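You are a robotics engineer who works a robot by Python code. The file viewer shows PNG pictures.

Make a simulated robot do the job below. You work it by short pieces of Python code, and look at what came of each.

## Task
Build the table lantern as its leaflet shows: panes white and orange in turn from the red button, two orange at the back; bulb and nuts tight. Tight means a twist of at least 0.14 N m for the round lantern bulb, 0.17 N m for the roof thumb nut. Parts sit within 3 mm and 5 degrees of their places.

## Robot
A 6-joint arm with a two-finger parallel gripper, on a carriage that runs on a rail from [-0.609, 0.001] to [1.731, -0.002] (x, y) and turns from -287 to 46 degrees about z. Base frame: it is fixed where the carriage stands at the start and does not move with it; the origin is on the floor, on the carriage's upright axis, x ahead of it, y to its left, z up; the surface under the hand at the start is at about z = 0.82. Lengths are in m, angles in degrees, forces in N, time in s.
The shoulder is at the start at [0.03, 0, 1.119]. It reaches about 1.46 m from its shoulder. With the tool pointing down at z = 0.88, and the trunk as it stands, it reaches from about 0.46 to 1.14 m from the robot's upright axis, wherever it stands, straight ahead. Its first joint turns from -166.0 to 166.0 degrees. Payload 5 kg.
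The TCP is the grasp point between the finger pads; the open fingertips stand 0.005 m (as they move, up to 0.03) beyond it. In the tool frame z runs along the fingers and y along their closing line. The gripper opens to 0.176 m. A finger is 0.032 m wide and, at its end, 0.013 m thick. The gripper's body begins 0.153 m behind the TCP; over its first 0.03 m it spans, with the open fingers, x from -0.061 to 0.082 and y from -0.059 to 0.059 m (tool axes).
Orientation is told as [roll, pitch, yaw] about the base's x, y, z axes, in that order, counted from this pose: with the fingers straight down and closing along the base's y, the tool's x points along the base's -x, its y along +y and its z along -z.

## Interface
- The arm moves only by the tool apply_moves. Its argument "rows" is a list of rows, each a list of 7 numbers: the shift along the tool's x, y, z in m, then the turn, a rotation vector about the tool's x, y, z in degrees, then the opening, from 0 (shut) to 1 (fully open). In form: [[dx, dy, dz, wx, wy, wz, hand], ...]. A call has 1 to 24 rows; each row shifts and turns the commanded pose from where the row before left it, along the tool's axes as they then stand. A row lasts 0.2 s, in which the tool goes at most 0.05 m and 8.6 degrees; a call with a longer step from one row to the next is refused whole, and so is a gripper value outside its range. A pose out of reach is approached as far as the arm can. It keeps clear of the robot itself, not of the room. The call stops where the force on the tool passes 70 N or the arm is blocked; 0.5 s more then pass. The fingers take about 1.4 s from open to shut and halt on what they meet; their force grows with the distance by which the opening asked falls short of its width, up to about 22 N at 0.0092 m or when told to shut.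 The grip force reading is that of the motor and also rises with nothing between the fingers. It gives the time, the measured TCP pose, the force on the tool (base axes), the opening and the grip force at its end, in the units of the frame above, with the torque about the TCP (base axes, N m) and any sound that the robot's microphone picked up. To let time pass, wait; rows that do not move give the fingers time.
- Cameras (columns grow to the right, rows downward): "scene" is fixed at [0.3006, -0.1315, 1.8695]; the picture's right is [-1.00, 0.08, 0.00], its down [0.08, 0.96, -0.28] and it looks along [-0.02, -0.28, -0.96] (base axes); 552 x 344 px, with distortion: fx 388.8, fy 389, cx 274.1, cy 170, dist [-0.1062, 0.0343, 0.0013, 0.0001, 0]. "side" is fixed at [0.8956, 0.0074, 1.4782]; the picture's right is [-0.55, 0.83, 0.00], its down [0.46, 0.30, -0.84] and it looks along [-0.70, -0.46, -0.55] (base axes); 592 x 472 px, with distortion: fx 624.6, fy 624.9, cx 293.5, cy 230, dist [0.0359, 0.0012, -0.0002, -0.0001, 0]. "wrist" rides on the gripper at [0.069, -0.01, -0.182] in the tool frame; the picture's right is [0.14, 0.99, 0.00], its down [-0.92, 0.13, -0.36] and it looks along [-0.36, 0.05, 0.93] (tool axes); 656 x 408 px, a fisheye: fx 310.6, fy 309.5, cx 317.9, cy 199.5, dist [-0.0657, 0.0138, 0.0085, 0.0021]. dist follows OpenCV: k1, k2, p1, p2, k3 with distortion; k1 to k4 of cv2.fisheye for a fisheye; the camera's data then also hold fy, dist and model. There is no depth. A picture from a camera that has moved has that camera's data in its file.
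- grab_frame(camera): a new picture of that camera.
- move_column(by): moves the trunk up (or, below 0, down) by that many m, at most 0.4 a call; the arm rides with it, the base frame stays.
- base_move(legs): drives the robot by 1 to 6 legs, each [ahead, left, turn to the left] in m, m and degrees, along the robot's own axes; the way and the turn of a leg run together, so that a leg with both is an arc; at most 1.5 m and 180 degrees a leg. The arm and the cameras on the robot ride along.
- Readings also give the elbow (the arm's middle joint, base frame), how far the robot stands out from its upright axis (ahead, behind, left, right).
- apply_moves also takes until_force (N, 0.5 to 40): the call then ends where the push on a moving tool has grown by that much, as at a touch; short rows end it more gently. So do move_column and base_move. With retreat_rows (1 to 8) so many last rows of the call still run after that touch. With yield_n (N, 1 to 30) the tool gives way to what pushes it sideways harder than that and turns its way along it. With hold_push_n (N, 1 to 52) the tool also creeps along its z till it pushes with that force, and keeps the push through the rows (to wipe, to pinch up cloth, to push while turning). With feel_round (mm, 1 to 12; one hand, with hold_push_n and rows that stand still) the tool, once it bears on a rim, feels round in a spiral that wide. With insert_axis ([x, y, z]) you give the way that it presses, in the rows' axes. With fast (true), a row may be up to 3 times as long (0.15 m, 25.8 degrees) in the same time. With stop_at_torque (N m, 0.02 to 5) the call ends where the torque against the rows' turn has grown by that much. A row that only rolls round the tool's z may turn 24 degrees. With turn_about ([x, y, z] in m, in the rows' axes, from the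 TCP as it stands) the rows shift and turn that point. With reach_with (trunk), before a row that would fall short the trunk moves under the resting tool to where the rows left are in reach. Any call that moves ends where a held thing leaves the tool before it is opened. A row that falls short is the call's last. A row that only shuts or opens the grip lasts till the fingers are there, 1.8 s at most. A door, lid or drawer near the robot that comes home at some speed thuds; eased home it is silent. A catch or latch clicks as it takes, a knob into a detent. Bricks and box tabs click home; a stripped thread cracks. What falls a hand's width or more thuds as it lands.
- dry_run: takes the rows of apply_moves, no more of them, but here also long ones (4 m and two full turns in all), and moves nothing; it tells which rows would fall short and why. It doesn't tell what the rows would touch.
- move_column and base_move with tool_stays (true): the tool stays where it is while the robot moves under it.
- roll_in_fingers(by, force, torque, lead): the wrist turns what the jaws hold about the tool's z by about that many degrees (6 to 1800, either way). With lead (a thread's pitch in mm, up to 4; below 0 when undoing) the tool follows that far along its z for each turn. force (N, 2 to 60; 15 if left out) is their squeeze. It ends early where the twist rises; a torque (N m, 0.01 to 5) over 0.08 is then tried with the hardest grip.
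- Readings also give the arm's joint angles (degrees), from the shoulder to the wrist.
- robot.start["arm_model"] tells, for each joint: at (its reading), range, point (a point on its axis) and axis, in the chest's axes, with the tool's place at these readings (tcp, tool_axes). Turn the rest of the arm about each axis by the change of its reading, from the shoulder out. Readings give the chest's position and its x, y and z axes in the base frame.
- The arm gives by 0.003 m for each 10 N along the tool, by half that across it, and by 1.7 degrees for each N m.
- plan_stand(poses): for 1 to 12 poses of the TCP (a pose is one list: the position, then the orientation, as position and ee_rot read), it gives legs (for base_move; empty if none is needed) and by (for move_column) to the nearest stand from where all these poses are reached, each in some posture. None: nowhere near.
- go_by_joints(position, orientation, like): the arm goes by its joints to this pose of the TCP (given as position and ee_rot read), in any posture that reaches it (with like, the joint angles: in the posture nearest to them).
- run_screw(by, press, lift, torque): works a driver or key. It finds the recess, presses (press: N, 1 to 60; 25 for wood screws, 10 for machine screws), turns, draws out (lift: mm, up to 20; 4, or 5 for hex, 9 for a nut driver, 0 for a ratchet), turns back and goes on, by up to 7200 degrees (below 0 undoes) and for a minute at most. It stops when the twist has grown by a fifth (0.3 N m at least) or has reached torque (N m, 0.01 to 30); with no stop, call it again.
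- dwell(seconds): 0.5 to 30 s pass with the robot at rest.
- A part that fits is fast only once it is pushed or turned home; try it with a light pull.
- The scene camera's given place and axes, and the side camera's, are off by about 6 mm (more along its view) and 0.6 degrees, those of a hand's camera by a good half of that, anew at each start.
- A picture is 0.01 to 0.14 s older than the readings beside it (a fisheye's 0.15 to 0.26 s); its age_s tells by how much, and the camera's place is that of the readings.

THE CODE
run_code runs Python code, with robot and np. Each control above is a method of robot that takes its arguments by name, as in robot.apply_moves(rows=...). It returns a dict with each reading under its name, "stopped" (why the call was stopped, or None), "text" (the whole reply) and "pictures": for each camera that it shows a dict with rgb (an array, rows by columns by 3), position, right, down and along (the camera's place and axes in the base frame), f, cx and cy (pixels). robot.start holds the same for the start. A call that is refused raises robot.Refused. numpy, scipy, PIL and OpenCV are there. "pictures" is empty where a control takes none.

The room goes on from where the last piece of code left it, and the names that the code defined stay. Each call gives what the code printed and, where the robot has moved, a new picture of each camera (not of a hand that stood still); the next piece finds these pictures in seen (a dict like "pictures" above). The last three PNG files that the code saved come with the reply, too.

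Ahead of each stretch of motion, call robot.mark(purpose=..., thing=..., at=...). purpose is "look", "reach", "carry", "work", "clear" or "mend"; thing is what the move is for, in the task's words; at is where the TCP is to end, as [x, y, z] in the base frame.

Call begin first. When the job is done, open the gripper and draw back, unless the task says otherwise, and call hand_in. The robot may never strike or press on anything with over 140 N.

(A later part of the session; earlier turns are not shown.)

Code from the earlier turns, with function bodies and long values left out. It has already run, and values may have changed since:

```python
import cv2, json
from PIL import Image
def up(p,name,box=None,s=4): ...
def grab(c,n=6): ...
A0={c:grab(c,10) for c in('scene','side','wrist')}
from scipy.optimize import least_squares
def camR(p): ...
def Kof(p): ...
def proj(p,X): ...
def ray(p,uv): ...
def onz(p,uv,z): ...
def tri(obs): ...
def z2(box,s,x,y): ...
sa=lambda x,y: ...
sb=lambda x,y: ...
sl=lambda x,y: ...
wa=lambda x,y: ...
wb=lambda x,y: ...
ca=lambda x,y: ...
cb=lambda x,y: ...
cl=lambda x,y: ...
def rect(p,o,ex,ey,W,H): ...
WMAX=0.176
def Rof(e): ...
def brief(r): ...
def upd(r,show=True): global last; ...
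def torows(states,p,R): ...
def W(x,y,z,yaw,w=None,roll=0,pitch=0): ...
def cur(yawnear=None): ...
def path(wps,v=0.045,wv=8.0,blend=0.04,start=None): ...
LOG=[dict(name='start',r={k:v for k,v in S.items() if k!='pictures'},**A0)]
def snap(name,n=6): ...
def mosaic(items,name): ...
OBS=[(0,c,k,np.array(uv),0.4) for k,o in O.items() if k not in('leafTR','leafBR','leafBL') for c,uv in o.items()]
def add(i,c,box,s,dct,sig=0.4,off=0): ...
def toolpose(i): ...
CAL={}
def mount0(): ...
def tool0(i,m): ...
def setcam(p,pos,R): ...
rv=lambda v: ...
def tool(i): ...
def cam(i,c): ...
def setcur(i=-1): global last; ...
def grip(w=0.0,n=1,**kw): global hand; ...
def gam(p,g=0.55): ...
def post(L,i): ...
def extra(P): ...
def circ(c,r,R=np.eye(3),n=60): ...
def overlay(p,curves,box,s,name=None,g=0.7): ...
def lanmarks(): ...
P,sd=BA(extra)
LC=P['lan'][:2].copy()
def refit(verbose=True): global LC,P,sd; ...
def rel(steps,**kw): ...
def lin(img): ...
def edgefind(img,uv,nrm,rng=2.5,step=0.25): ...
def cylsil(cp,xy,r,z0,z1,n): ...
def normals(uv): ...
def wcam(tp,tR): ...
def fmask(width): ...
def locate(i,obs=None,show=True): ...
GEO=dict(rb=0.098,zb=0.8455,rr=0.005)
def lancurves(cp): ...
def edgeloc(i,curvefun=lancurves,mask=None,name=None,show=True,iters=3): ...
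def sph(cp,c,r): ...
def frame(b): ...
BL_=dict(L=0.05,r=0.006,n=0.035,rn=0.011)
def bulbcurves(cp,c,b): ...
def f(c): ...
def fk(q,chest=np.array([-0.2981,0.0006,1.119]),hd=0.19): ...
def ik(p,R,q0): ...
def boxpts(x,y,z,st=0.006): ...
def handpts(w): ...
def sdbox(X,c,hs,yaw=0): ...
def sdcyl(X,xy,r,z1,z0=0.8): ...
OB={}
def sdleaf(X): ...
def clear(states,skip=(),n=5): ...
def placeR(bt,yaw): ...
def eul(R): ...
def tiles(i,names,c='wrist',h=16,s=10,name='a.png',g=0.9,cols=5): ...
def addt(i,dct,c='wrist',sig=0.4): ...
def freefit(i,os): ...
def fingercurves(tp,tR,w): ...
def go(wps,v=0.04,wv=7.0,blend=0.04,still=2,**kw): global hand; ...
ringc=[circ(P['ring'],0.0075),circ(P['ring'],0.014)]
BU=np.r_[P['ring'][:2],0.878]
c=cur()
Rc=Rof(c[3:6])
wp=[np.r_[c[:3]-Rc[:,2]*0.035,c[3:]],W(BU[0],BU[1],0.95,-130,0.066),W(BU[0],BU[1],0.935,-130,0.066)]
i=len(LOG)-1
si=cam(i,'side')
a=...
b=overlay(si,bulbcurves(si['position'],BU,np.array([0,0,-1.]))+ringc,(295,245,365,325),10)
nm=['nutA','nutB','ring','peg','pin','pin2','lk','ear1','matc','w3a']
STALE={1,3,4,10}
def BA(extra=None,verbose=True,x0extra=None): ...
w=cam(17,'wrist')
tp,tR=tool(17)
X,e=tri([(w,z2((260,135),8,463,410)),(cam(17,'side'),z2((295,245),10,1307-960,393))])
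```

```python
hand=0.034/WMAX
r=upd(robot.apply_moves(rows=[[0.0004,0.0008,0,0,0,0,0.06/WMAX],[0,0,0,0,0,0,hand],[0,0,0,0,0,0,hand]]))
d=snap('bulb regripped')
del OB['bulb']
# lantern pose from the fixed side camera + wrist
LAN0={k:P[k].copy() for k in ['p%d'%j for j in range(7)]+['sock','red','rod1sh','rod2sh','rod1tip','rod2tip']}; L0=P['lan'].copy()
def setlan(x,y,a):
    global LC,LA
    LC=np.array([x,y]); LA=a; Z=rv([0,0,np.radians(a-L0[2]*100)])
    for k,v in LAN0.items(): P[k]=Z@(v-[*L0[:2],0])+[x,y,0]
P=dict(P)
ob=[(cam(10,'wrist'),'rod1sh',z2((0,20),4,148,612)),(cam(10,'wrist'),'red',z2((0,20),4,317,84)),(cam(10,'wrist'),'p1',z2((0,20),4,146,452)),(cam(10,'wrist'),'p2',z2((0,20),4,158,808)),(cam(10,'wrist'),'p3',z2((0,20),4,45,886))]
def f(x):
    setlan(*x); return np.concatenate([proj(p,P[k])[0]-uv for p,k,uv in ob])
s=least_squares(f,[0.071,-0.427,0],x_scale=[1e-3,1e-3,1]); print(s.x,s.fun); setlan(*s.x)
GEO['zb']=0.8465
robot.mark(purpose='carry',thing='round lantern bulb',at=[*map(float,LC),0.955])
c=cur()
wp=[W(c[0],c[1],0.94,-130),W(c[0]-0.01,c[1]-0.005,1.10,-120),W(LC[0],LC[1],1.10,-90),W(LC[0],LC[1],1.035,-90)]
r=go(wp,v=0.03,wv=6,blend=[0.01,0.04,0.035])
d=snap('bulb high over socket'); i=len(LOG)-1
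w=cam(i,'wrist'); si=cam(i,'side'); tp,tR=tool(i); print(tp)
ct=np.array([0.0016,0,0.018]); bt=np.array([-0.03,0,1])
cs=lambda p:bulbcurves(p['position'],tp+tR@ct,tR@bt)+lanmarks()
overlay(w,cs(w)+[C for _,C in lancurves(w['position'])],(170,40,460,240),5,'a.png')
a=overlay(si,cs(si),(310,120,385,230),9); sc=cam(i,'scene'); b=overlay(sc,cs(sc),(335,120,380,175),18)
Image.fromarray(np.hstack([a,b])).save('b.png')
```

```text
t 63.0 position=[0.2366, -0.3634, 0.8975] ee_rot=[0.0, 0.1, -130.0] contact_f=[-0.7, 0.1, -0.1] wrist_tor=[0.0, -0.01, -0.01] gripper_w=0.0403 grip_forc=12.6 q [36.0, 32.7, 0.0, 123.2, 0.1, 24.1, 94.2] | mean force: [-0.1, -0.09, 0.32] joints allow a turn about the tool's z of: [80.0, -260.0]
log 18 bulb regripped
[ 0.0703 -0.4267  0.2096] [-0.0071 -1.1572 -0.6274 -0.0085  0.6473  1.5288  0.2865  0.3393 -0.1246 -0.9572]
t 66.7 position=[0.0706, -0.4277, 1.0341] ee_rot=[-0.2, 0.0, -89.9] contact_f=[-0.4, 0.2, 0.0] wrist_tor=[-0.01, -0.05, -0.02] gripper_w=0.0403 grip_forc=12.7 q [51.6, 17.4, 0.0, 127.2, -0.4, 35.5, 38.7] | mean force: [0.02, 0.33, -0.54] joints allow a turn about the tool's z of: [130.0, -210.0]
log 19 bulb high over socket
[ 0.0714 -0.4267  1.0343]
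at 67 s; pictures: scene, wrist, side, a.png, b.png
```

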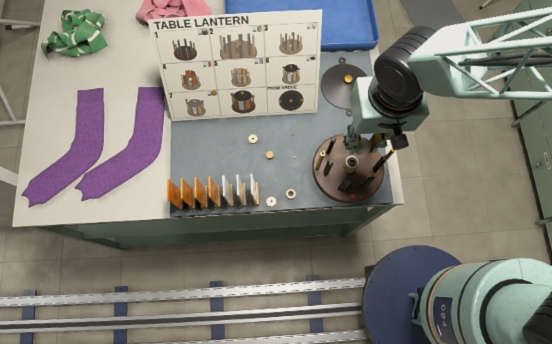

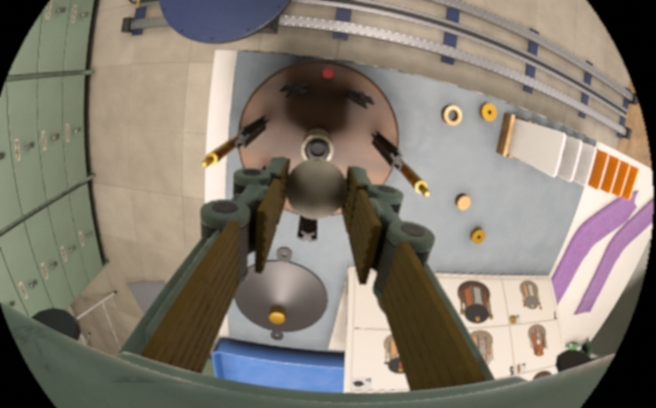

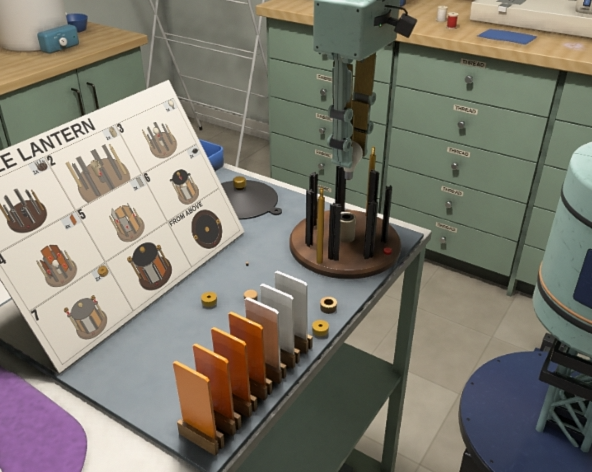

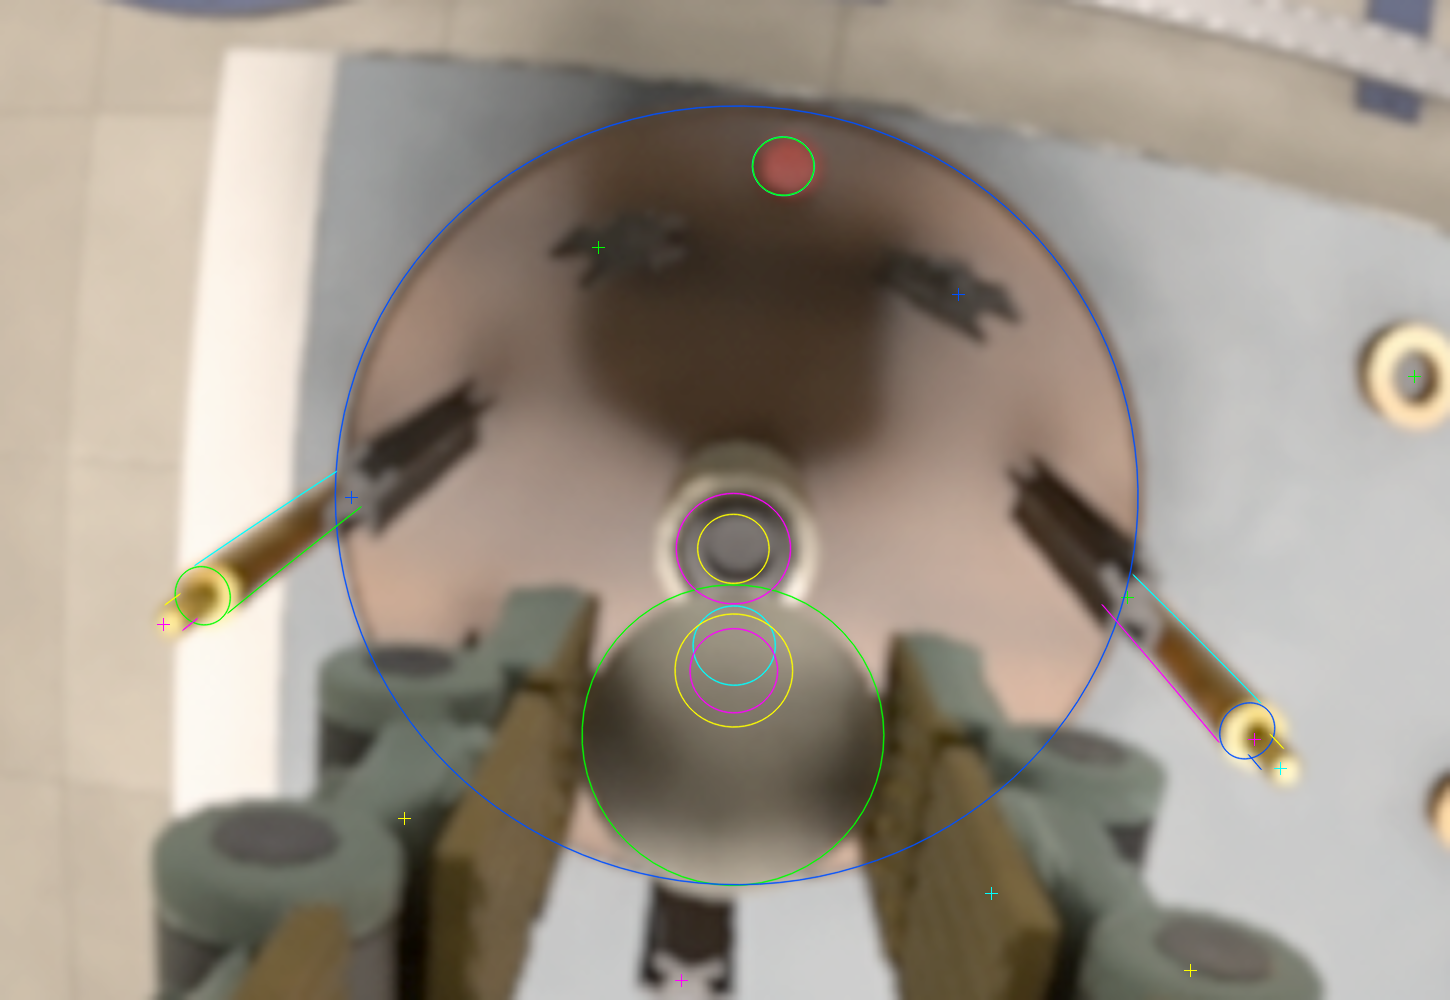

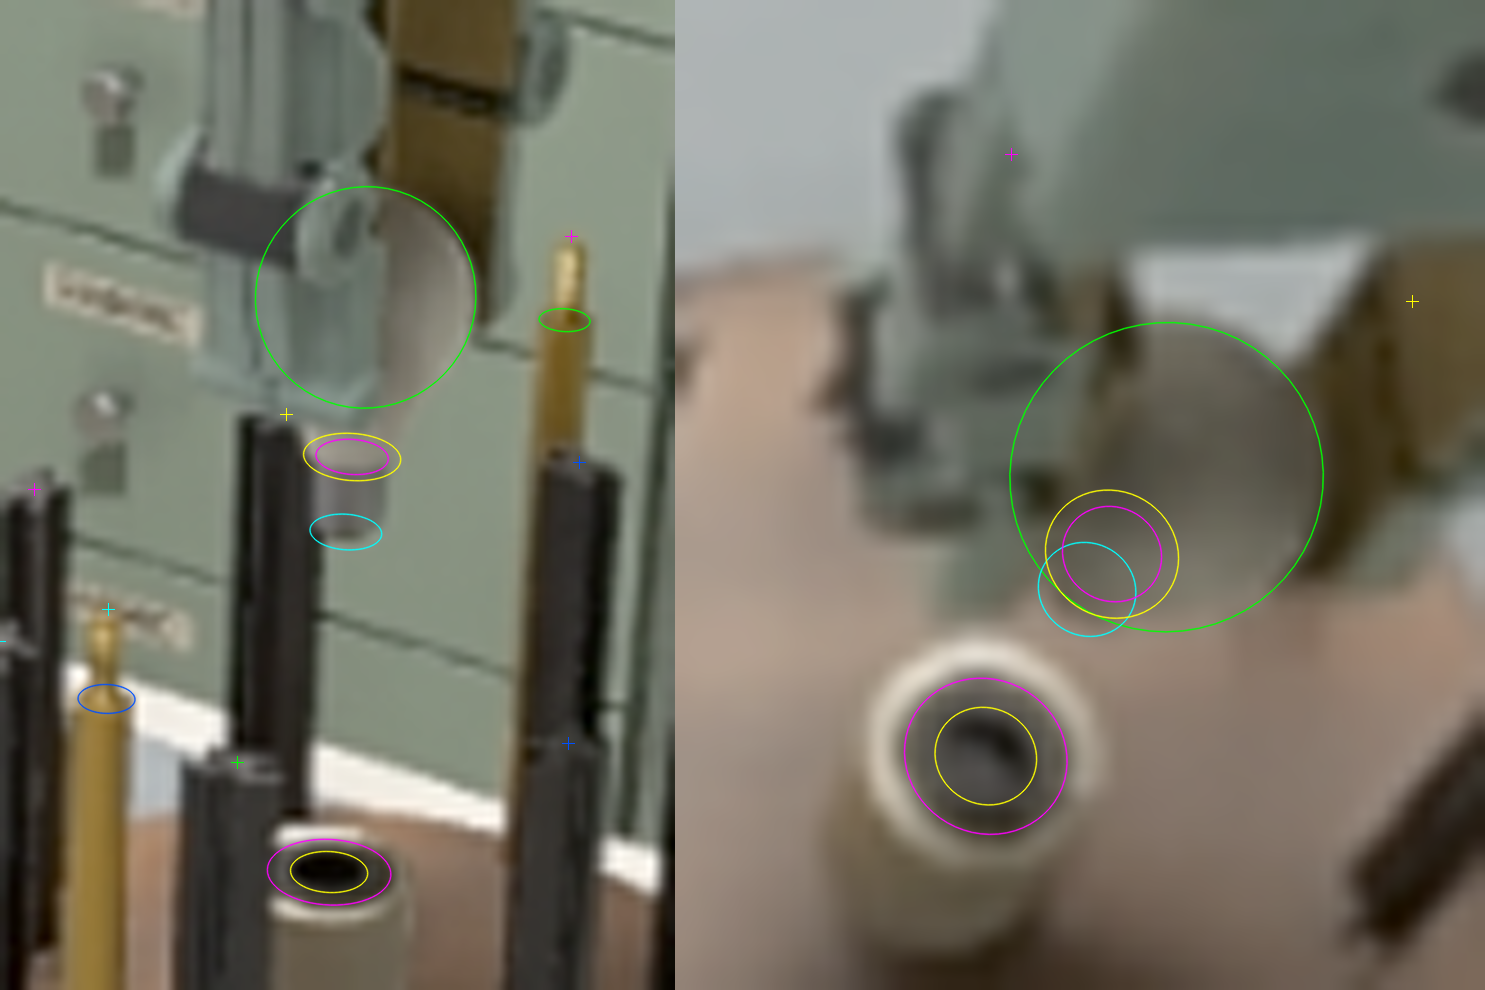

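```python
setlan(0.0709,-0.4270,-0.1); edgeloc(19); setcur(19)
r=go([W(LC[0],LC[1],0.9645,-90)],v=0.015)
d=snap('bulb hover'); i=len(LOG)-1; print(tool(i)[0]); edgeloc(i)
w=cam(i,'wrist'); si=cam(i,'side'); tp,tR=tool(i); print('tip err',(tp+tR@(ct+bt*0.049))[:2]-LC)
overlay(w,cs(w),(130,40,500,270),4,'a.png')
overlay(si,[circ(tp+tR@(ct+bt*0.049),0.0067),circ(P['sock'],0.0075)],(325,180,370,235),18,'b.png');
```

```text
loc 19 corr [-0.78 -0.58 -1.03] [-0.1  -0.03 -0.06] sd [0.2  0.15 0.47] n 145 med 0.21 {'base': 0.49, 'red': -0.24, 'rod1sh': -0.0, 'rod1shs': -0.07, 'rod2sh': -0.11, 'rod2shs': -0.1} [ 0.0706 -0.4273  1.0333]
tool [  0.0706  -0.4273   1.0333  -0.128   -0.0909 -89.8722   0.1932]
t 68.6 position=[0.0704, -0.4255, 0.9661] ee_rot=[-0.1, 0.0, -89.9] contact_f=[0.3, -0.1, -0.2] wrist_tor=[-0.05, -0.04, -0.05] gripper_w=0.0403 grip_forc=13.1 q [51.7, 22.9, 0.0, 130.4, -0.4, 26.8, 38.8] | mean force: [-0.04, -0.08, -0.58] joints allow a turn about the tool's z of: [130.0, -210.0]
log 20 bulb hover
[ 0.0708 -0.4253  0.9659]
loc 20 corr [ 0.3  -2.03 -0.48] [-0.08 -0.08 -0.09] sd [0.13 0.09 0.4 ] n 126 med 0.17 {'base': 0.24, 'red': -0.2, 'rod1sh': 0.06, 'rod1shs': -0.06, 'rod2sh': -0.12, 'rod2shs': -0.11} [ 0.0711 -0.4273  0.9654]
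tip err [ 0.0001 -0.0003]
at 69 s; pictures: scene, wrist, side, a.png, b.png
```

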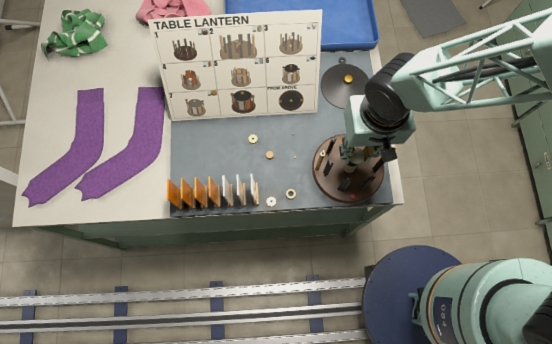

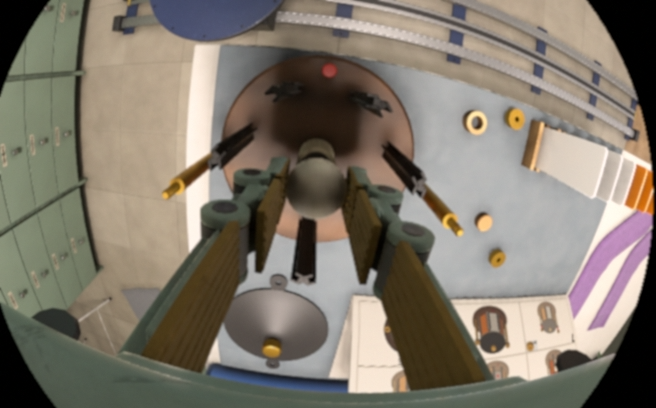

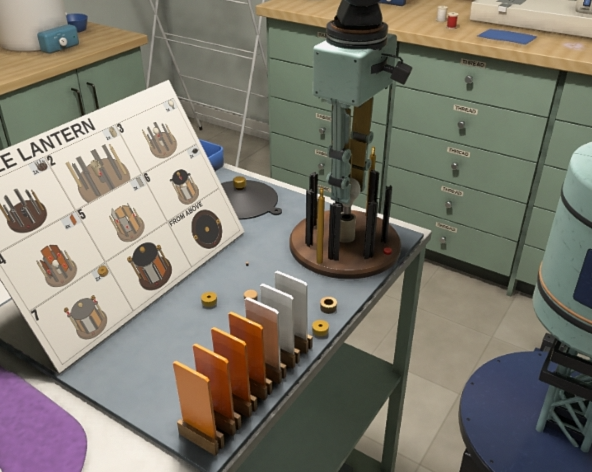

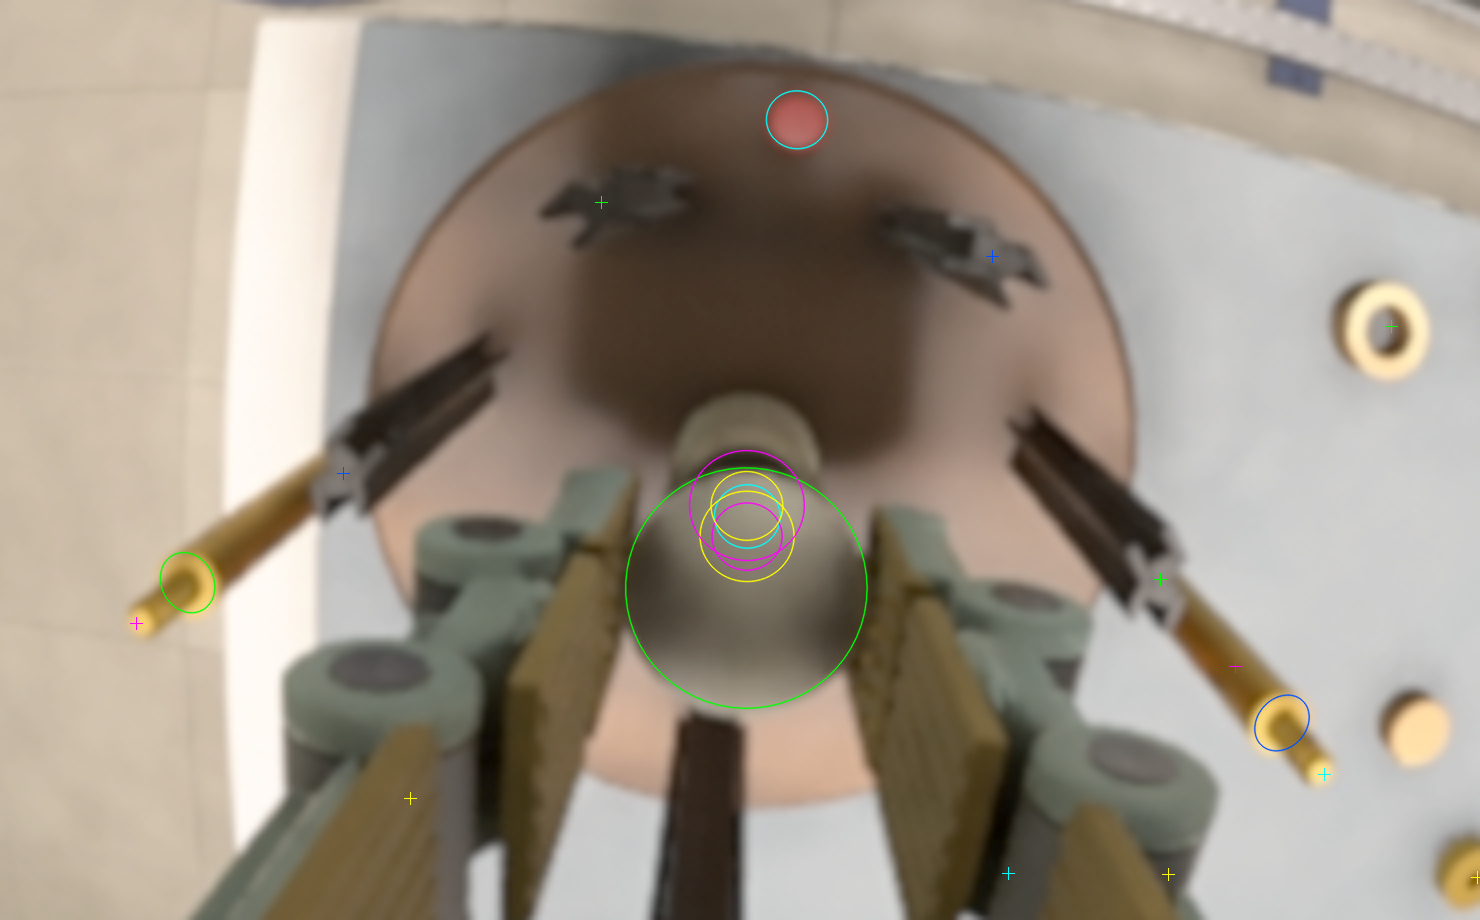

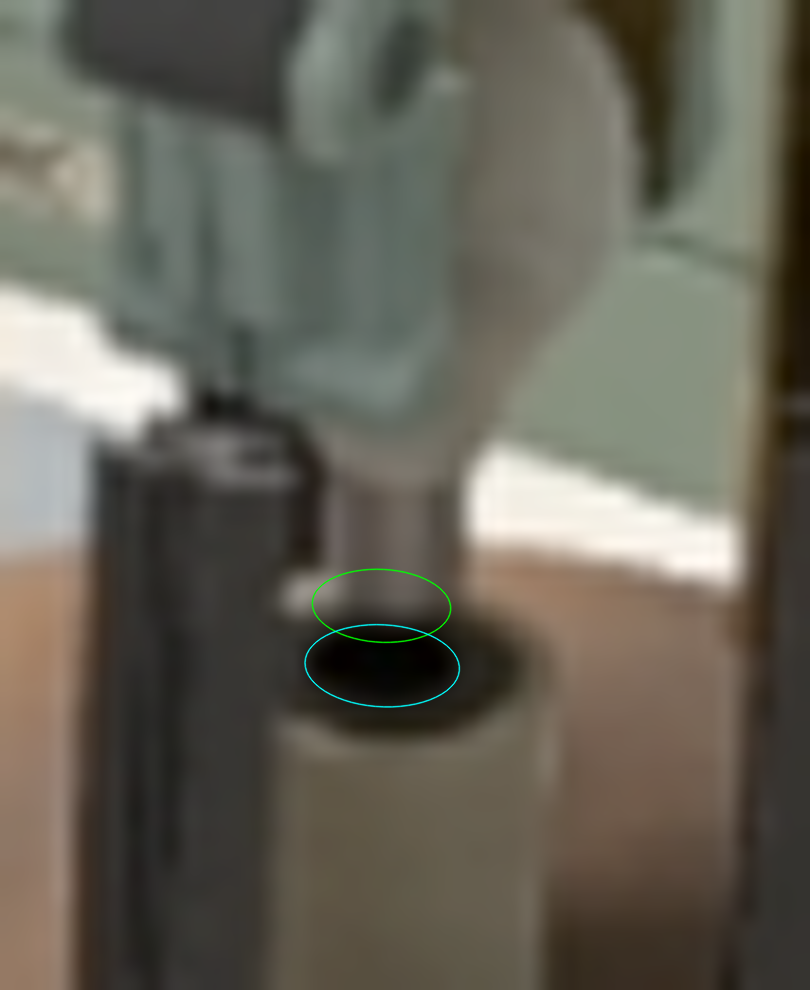

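```python
r=rel([[0,0,-0.003]]*8,until_force=3)
d=snap('bulb in socket'); i=len(LOG)-1; print(tool(i)[0]); edgeloc(i)
w=cam(i,'wrist'); si=cam(i,'side'); tp,tR=tool(i); print('tip',(tp+tR@(ct+bt*0.049))-[*LC,P['sock'][2]])
a=overlay(w,cs(w)[:1],(270,130,370,229),10)
b=overlay(si,[],(325,180,370,235),18); Image.fromarray(np.hstack([a,b])).save('a.png')
```

```text
t 70.5 position=[0.0708, -0.4276, 0.9516] ee_rot=[-0.1, 0.0, -89.9] contact_f=[0.6, -0.5, -0.8] wrist_tor=[-0.04, 0.0, 0.0] gripper_w=0.0403 grip_forc=12.8 q [51.7, 24.2, 0.0, 130.9, -0.4, 25.1, 38.7] | joints allow a turn about the tool's z of: [130.0, -210.0] stopped in row 7: the force on the tool changed by as much as was asked; the commanded pose now lies on the row's line, as far along as the tool got
log 21 bulb in socket
[ 0.0712 -0.4277  0.9524]
loc 21 corr [ 0.04 -0.15 -0.9 ] [-0.14 -0.04 -0.06] sd [0.12 0.08 0.38] n 112 med 0.14 {'base': 0.34, 'red': -0.16, 'rod1sh': 0.07, 'rod1shs': 0.03, 'rod2sh': 0.0, 'rod2shs': -0.01} [ 0.0712 -0.4279  0.9515]
tip [ 0.0002 -0.0008 -0.0071]
at 70 s; pictures: scene, wrist, side, a.png
```

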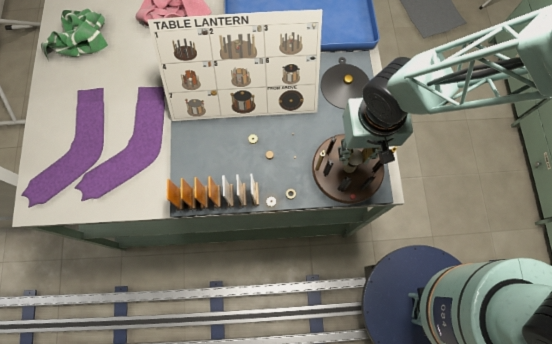

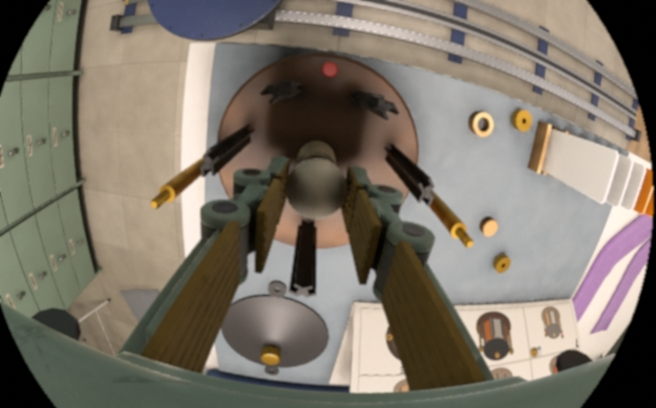

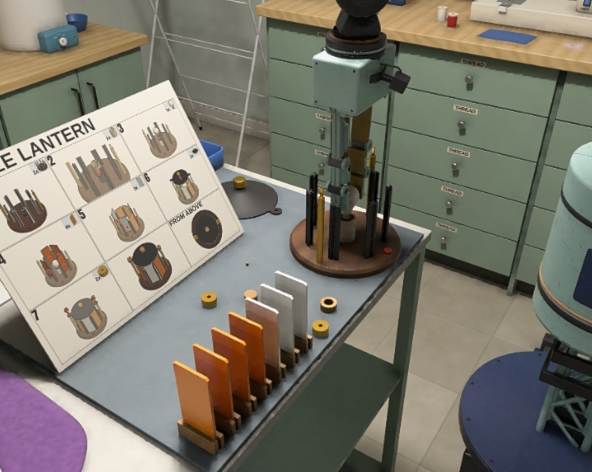

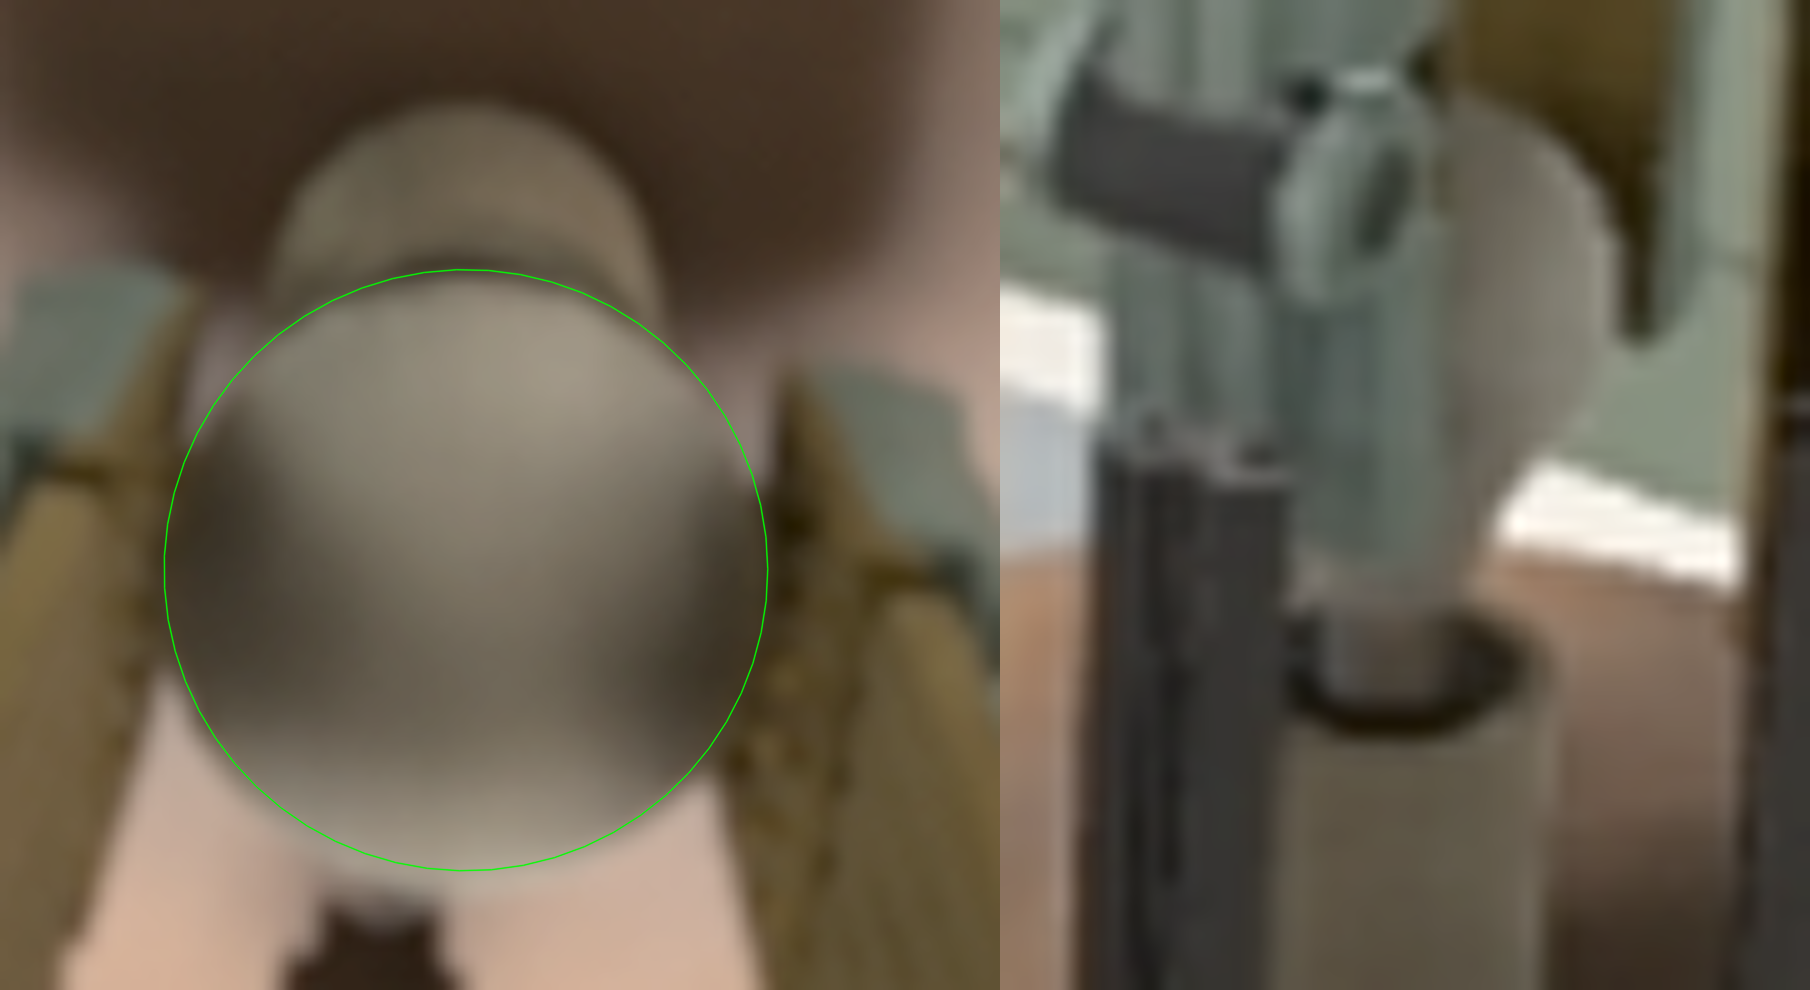

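```python
robot.mark(purpose='work',thing='round lantern bulb',at=[*map(float,LC),0.942])
r=upd(robot.roll_in_fingers(by=540,force=14,torque=0.18,lead=2.8))
d=snap('bulb roll 1'); i=len(LOG)-1; print(tool(i)[0]); edgeloc(i)
mosaic([(gam(LOG[i-1]['side'],.7),(325,180,370,235),18),(gam(d['side'],.7),(325,180,370,235),18)],'a.png')
```

```text
t 96.3 position=[0.0704, -0.4268, 0.9476] ee_rot=[0.2, 0.1, -90.5] contact_f=[0.3, -0.4, 0.3] wrist_tor=[0.01, 0.01, 0.02] gripper_w=0.0583 grip_forc=0.1 q [52.0, 24.5, 0.0, 131.2, 0.8, 24.1, 38.0] | mean force: [-0.02, 0.23, -0.13] fingers rolled: 540.0 strokes: 5
log 22 bulb roll 1
[ 0.0704 -0.4271  0.9478]
loc 22 corr [ 0.66 -0.94 -0.68] [-0.14 -0.12 -0.1 ] sd [0.13 0.1  0.37] n 96 med 0.15 {'base': 0.26, 'red': -0.15, 'rod1sh': -0.0, 'rod1shs': -0.0, 'rod2sh': 0.16, 'rod2shs': 0.05} [ 0.0711 -0.428   0.9472]
at 96 s; pictures: scene, wrist, side, a.png
```

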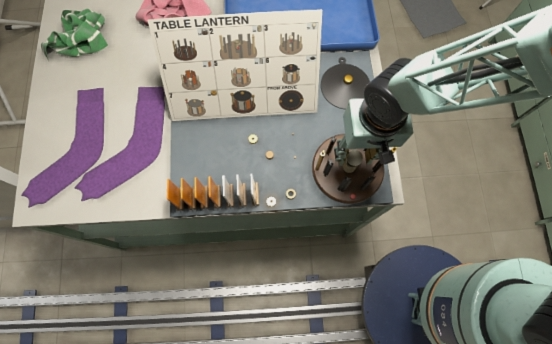

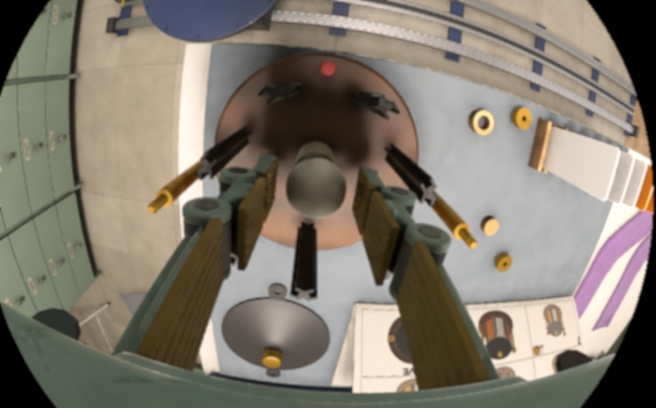

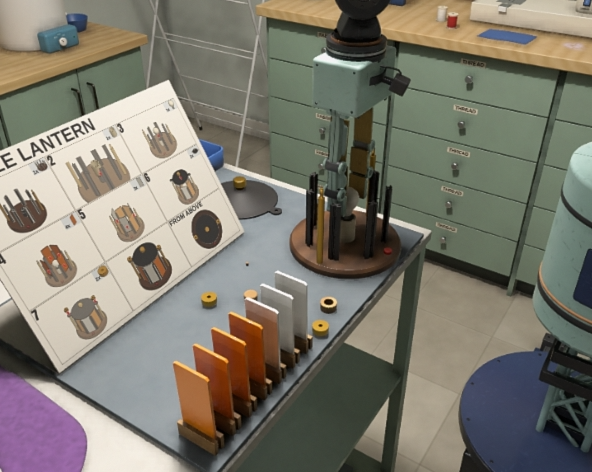

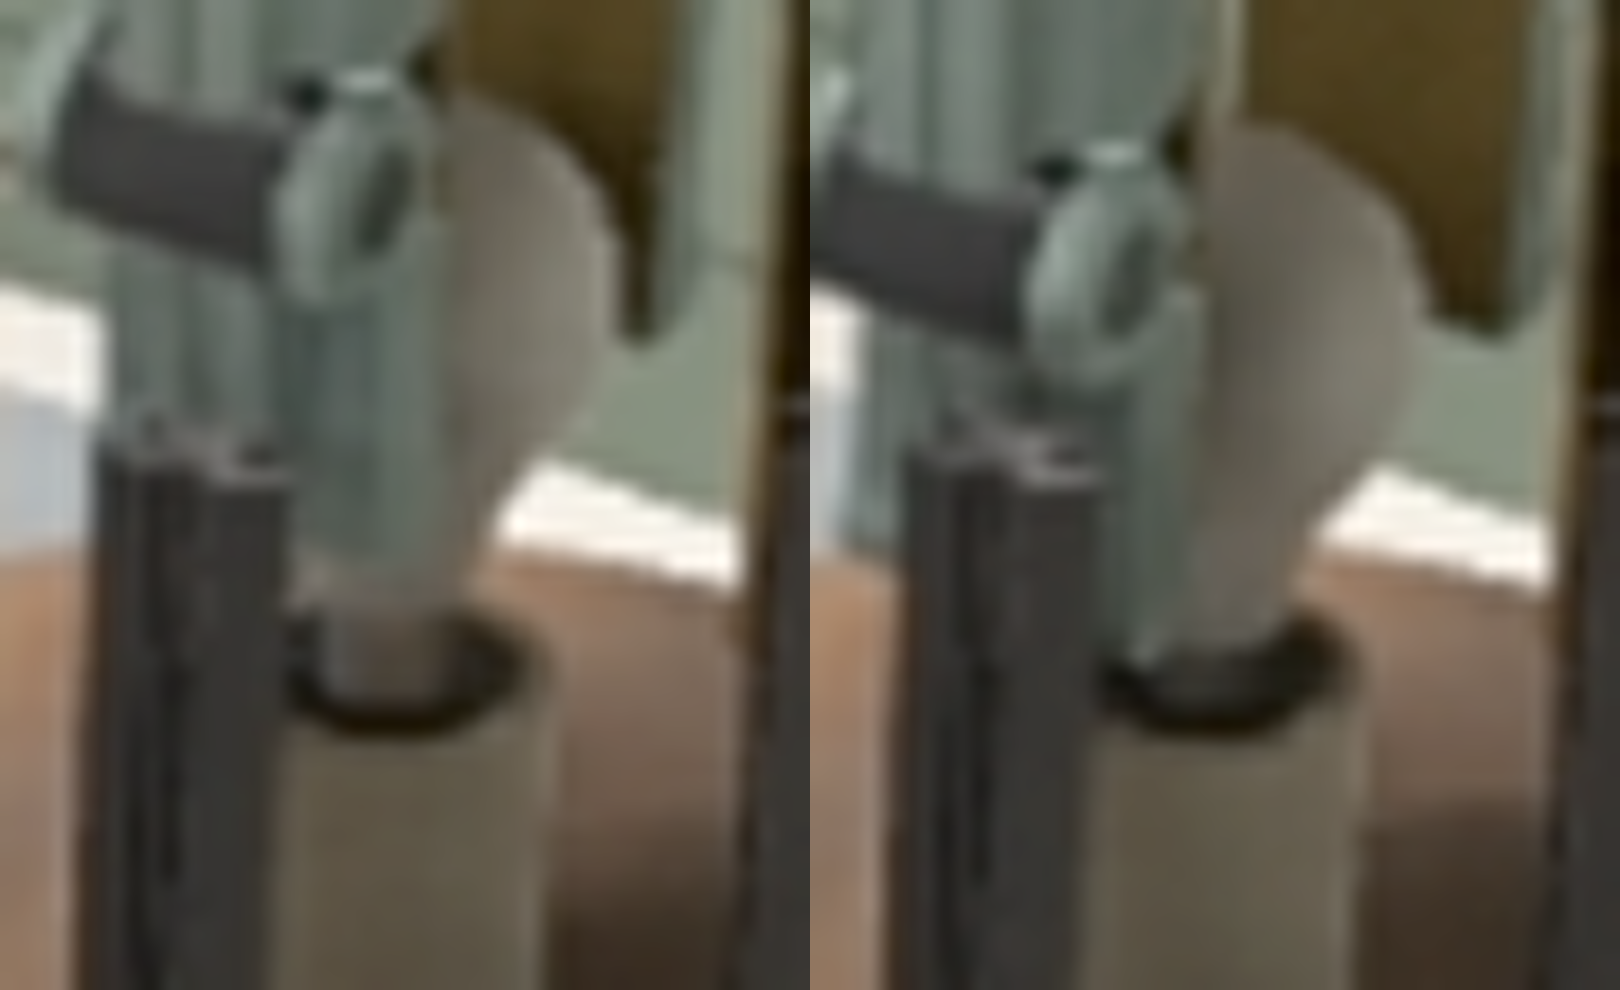

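```python
r=upd(robot.roll_in_fingers(by=720,force=14,torque=0.18,lead=2.8))
d=snap('bulb roll 2'); i=len(LOG)-1; print(tool(i)[0]); edgeloc(i)
mosaic([(gam(LOG[i-1]['side'],.7),(280,140,410,285),6),(gam(d['side'],.7),(280,140,410,285),6)],'a.png')
```

```text
t 127.7 position=[0.0714, -0.4264, 0.943] ee_rot=[0.6, -0.2, -19.0] contact_f=[0.5, -0.2, -0.6] wrist_tor=[0.02, -0.02, -0.03] gripper_w=0.0588 grip_forc=0.0 q [52.1, 25.0, 0.0, 131.2, 1.2, 23.9, -34.0] | mean force: [-0.09, 0.24, 0.03] fingers rolled: 527.0 strokes: 6 stopped: the twist at the wrist rose to the torque asked for
log 23 bulb roll 2
[ 0.0715 -0.4266  0.9437]
loc 23 corr [-1.41 -1.1   0.86] [-0.03  0.05  0.07] sd [0.14 0.07 0.38] n 127 med 0.2 {'base': -0.24, 'red': -0.08, 'rod1sh': -0.5, 'rod1shs': -0.12, 'rod2sh': -0.17, 'rod2shs': -0.11} [ 0.07   -0.4277  0.9446]
at 128 s; pictures: scene, wrist, side, a.png
```

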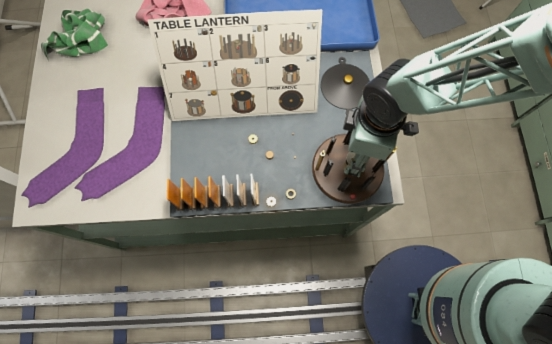

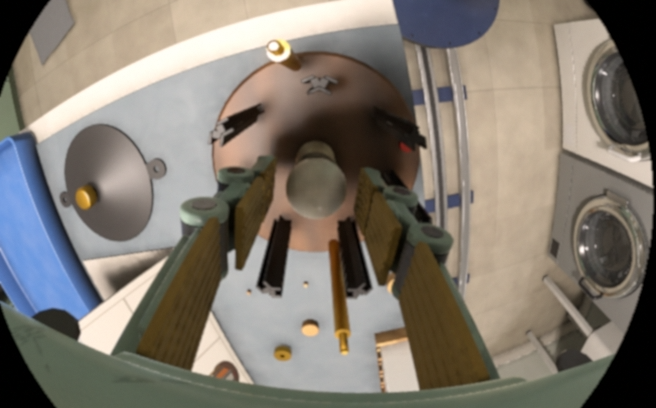

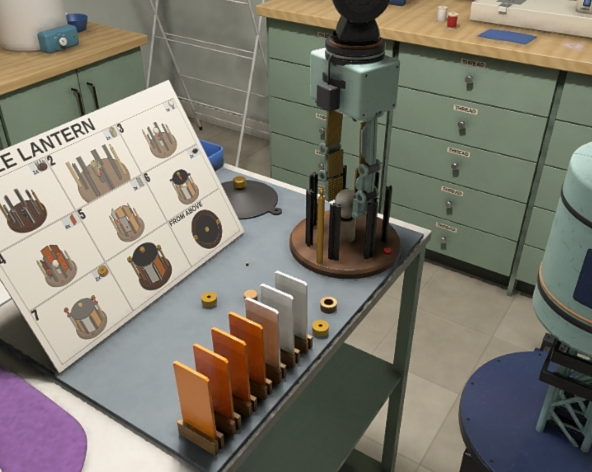

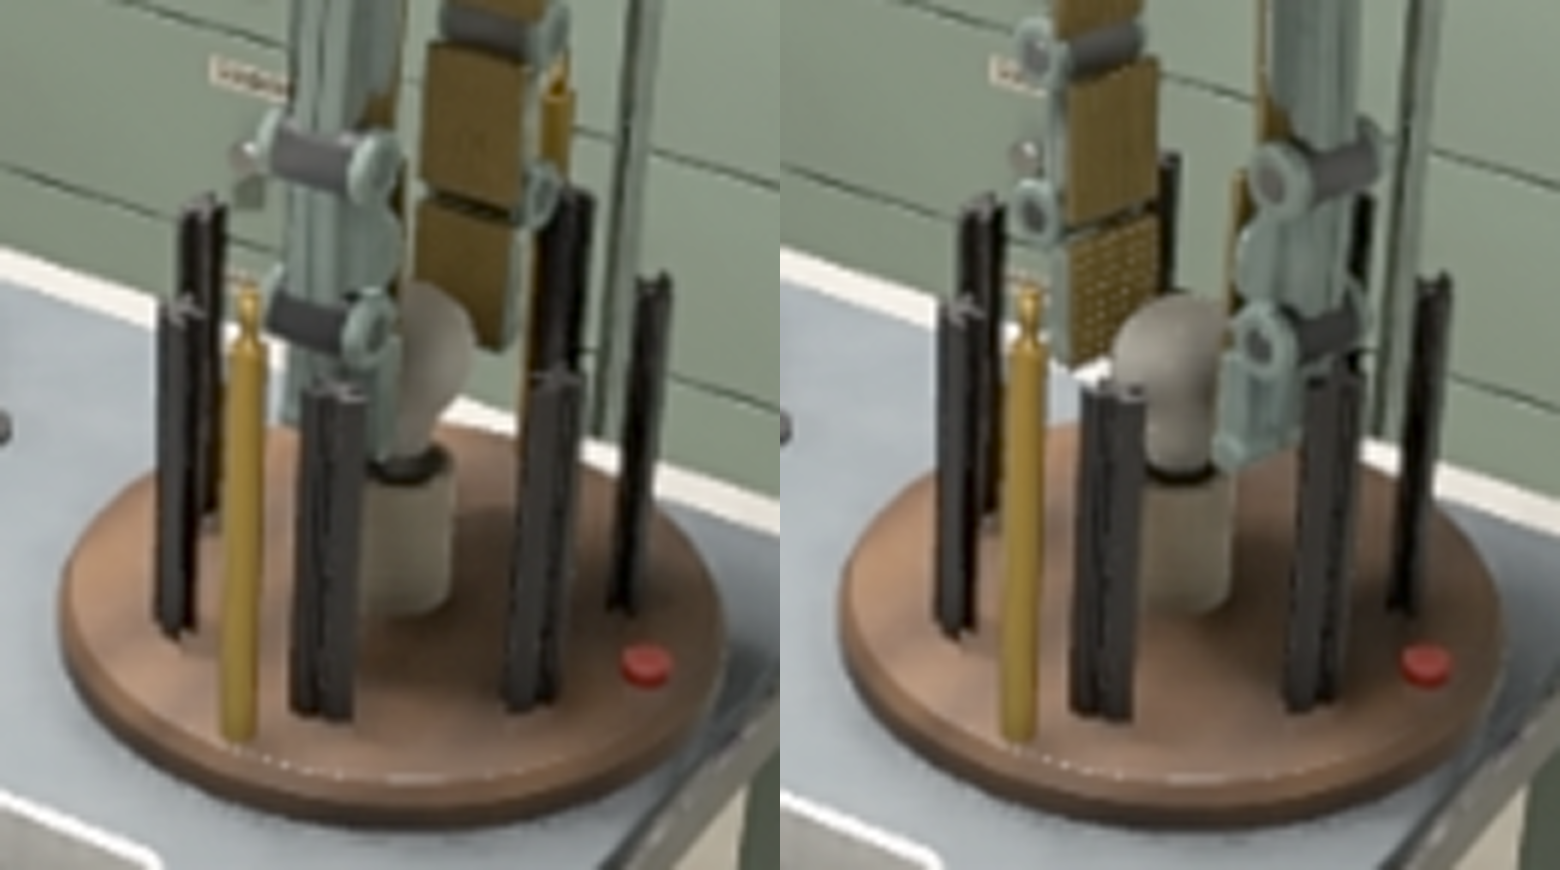

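```python
si=cam(23,'side'); w=cam(23,'wrist')
print('globe',tri([(si,z2((280,140),6,1182-780,364)),(w,np.array([316.3,187.]))]))
def postview(i,j,z=None,hw=0.018,N=400,g=0.5):
    c=P['p%d'%j].copy()
    if z: c[2]=z
    er=np.r_[c[:2]-LC,0]; er/=np.linalg.norm(er); et=np.cross(er,[0,0,1])
    p=dict(cam(i,'wrist')); p['rgb']=gam(p,g)
    a=rect(p,c-hw*et+hw*er,2*hw*et,-2*hw*er,N,N).copy()
    lo,hi=np.percentile(a[N//3:2*N//3,N//3:2*N//3],[1,97]); a=np.clip((a-lo)/(hi-lo)*200+20,0,255).astype(np.uint8)
    k=N/2/hw
    for s_ in(1,-1):
        dv=np.array([s_*np.cos(np.pi/7),np.sin(np.pi/7)]); nv=np.array([-dv[1],dv[0]])
        pts=[N/2+k*(dv*l+nv*t) for l,t in((0.018,.002),(.003,.002),(.003,-.002),(0.018,-.002))]
        cv2.polylines(a,[np.round(pts).astype(np.int32)],False,(0,255,0),1)
    cv2.putText(a,f'{i} p{j}',(4,18),0,0.6,(255,0,0),2); return a
Image.fromarray(np.vstack([np.hstack([postview(23,j) for j in(5,4,2,1)]),np.hstack([postview(22,j) for j in(0,1,3,5)]),np.hstack([postview(21,j) for j in(0,6,1,5)])])).save('a.png')
# pane top seen in log 2
w2=cam(2,'wrist'); ims=[]
for k in('o1','o2','o3'):
    m=(P[k+'a']+P[k+'b'])/2; print(k,m); a=rect(w2,m+[-0.012,0.036,0.0005],np.array([0.024,0,0]),np.array([0,-0.072,0]),360,1080).copy()
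    cv2.rectangle(a,(180-30,540-405),(180+30,540+405),(0,255,0),1); ims.append(a)
Image.fromarray(np.hstack(ims)).save('b.png')
w2=cam(14,'wrist'); m=(P['w3a']+P['w3b'])/2
a=rect(w2,np.array([m[0]-0.002,m[1]+0.04,0.965]),np.array([0,-0.08,0]),np.array([0,0,-0.145]),640,1160).copy(); cv2.rectangle(a,(320-216,int((0.965-0.9545)*8000)),(320+216,int((0.965-0.8305)*8000)),(0,255,0),1)
m=(P['o1a']+P['o1b'])/2
b=rect(cam(0,'side'),np.array([m[0]+0.002,m[1]-0.04,0.965]),np.array([0,0.08,0]),np.array([0,0,-0.145]),640,1160).copy(); cv2.rectangle(b,(320-216,int((0.965-0.9545)*8000)),(320+216,int((0.965-0.8305)*8000)),(0,255,0),1)
Image.fromarray(np.hstack([a,b])).save('c.png')
```

```text
globe (array([ 0.07  , -0.4273,  0.924 ]), [array([0.1, 0. ]), array([-0.2,  0.1])])
o1 [ 0.5389 -0.3683  0.9538]
o2 [ 0.5049 -0.3681  0.9538]
o3 [ 0.4709 -0.3682  0.9538]
at 128 s; pictures: a.png, b.png, c.png
```

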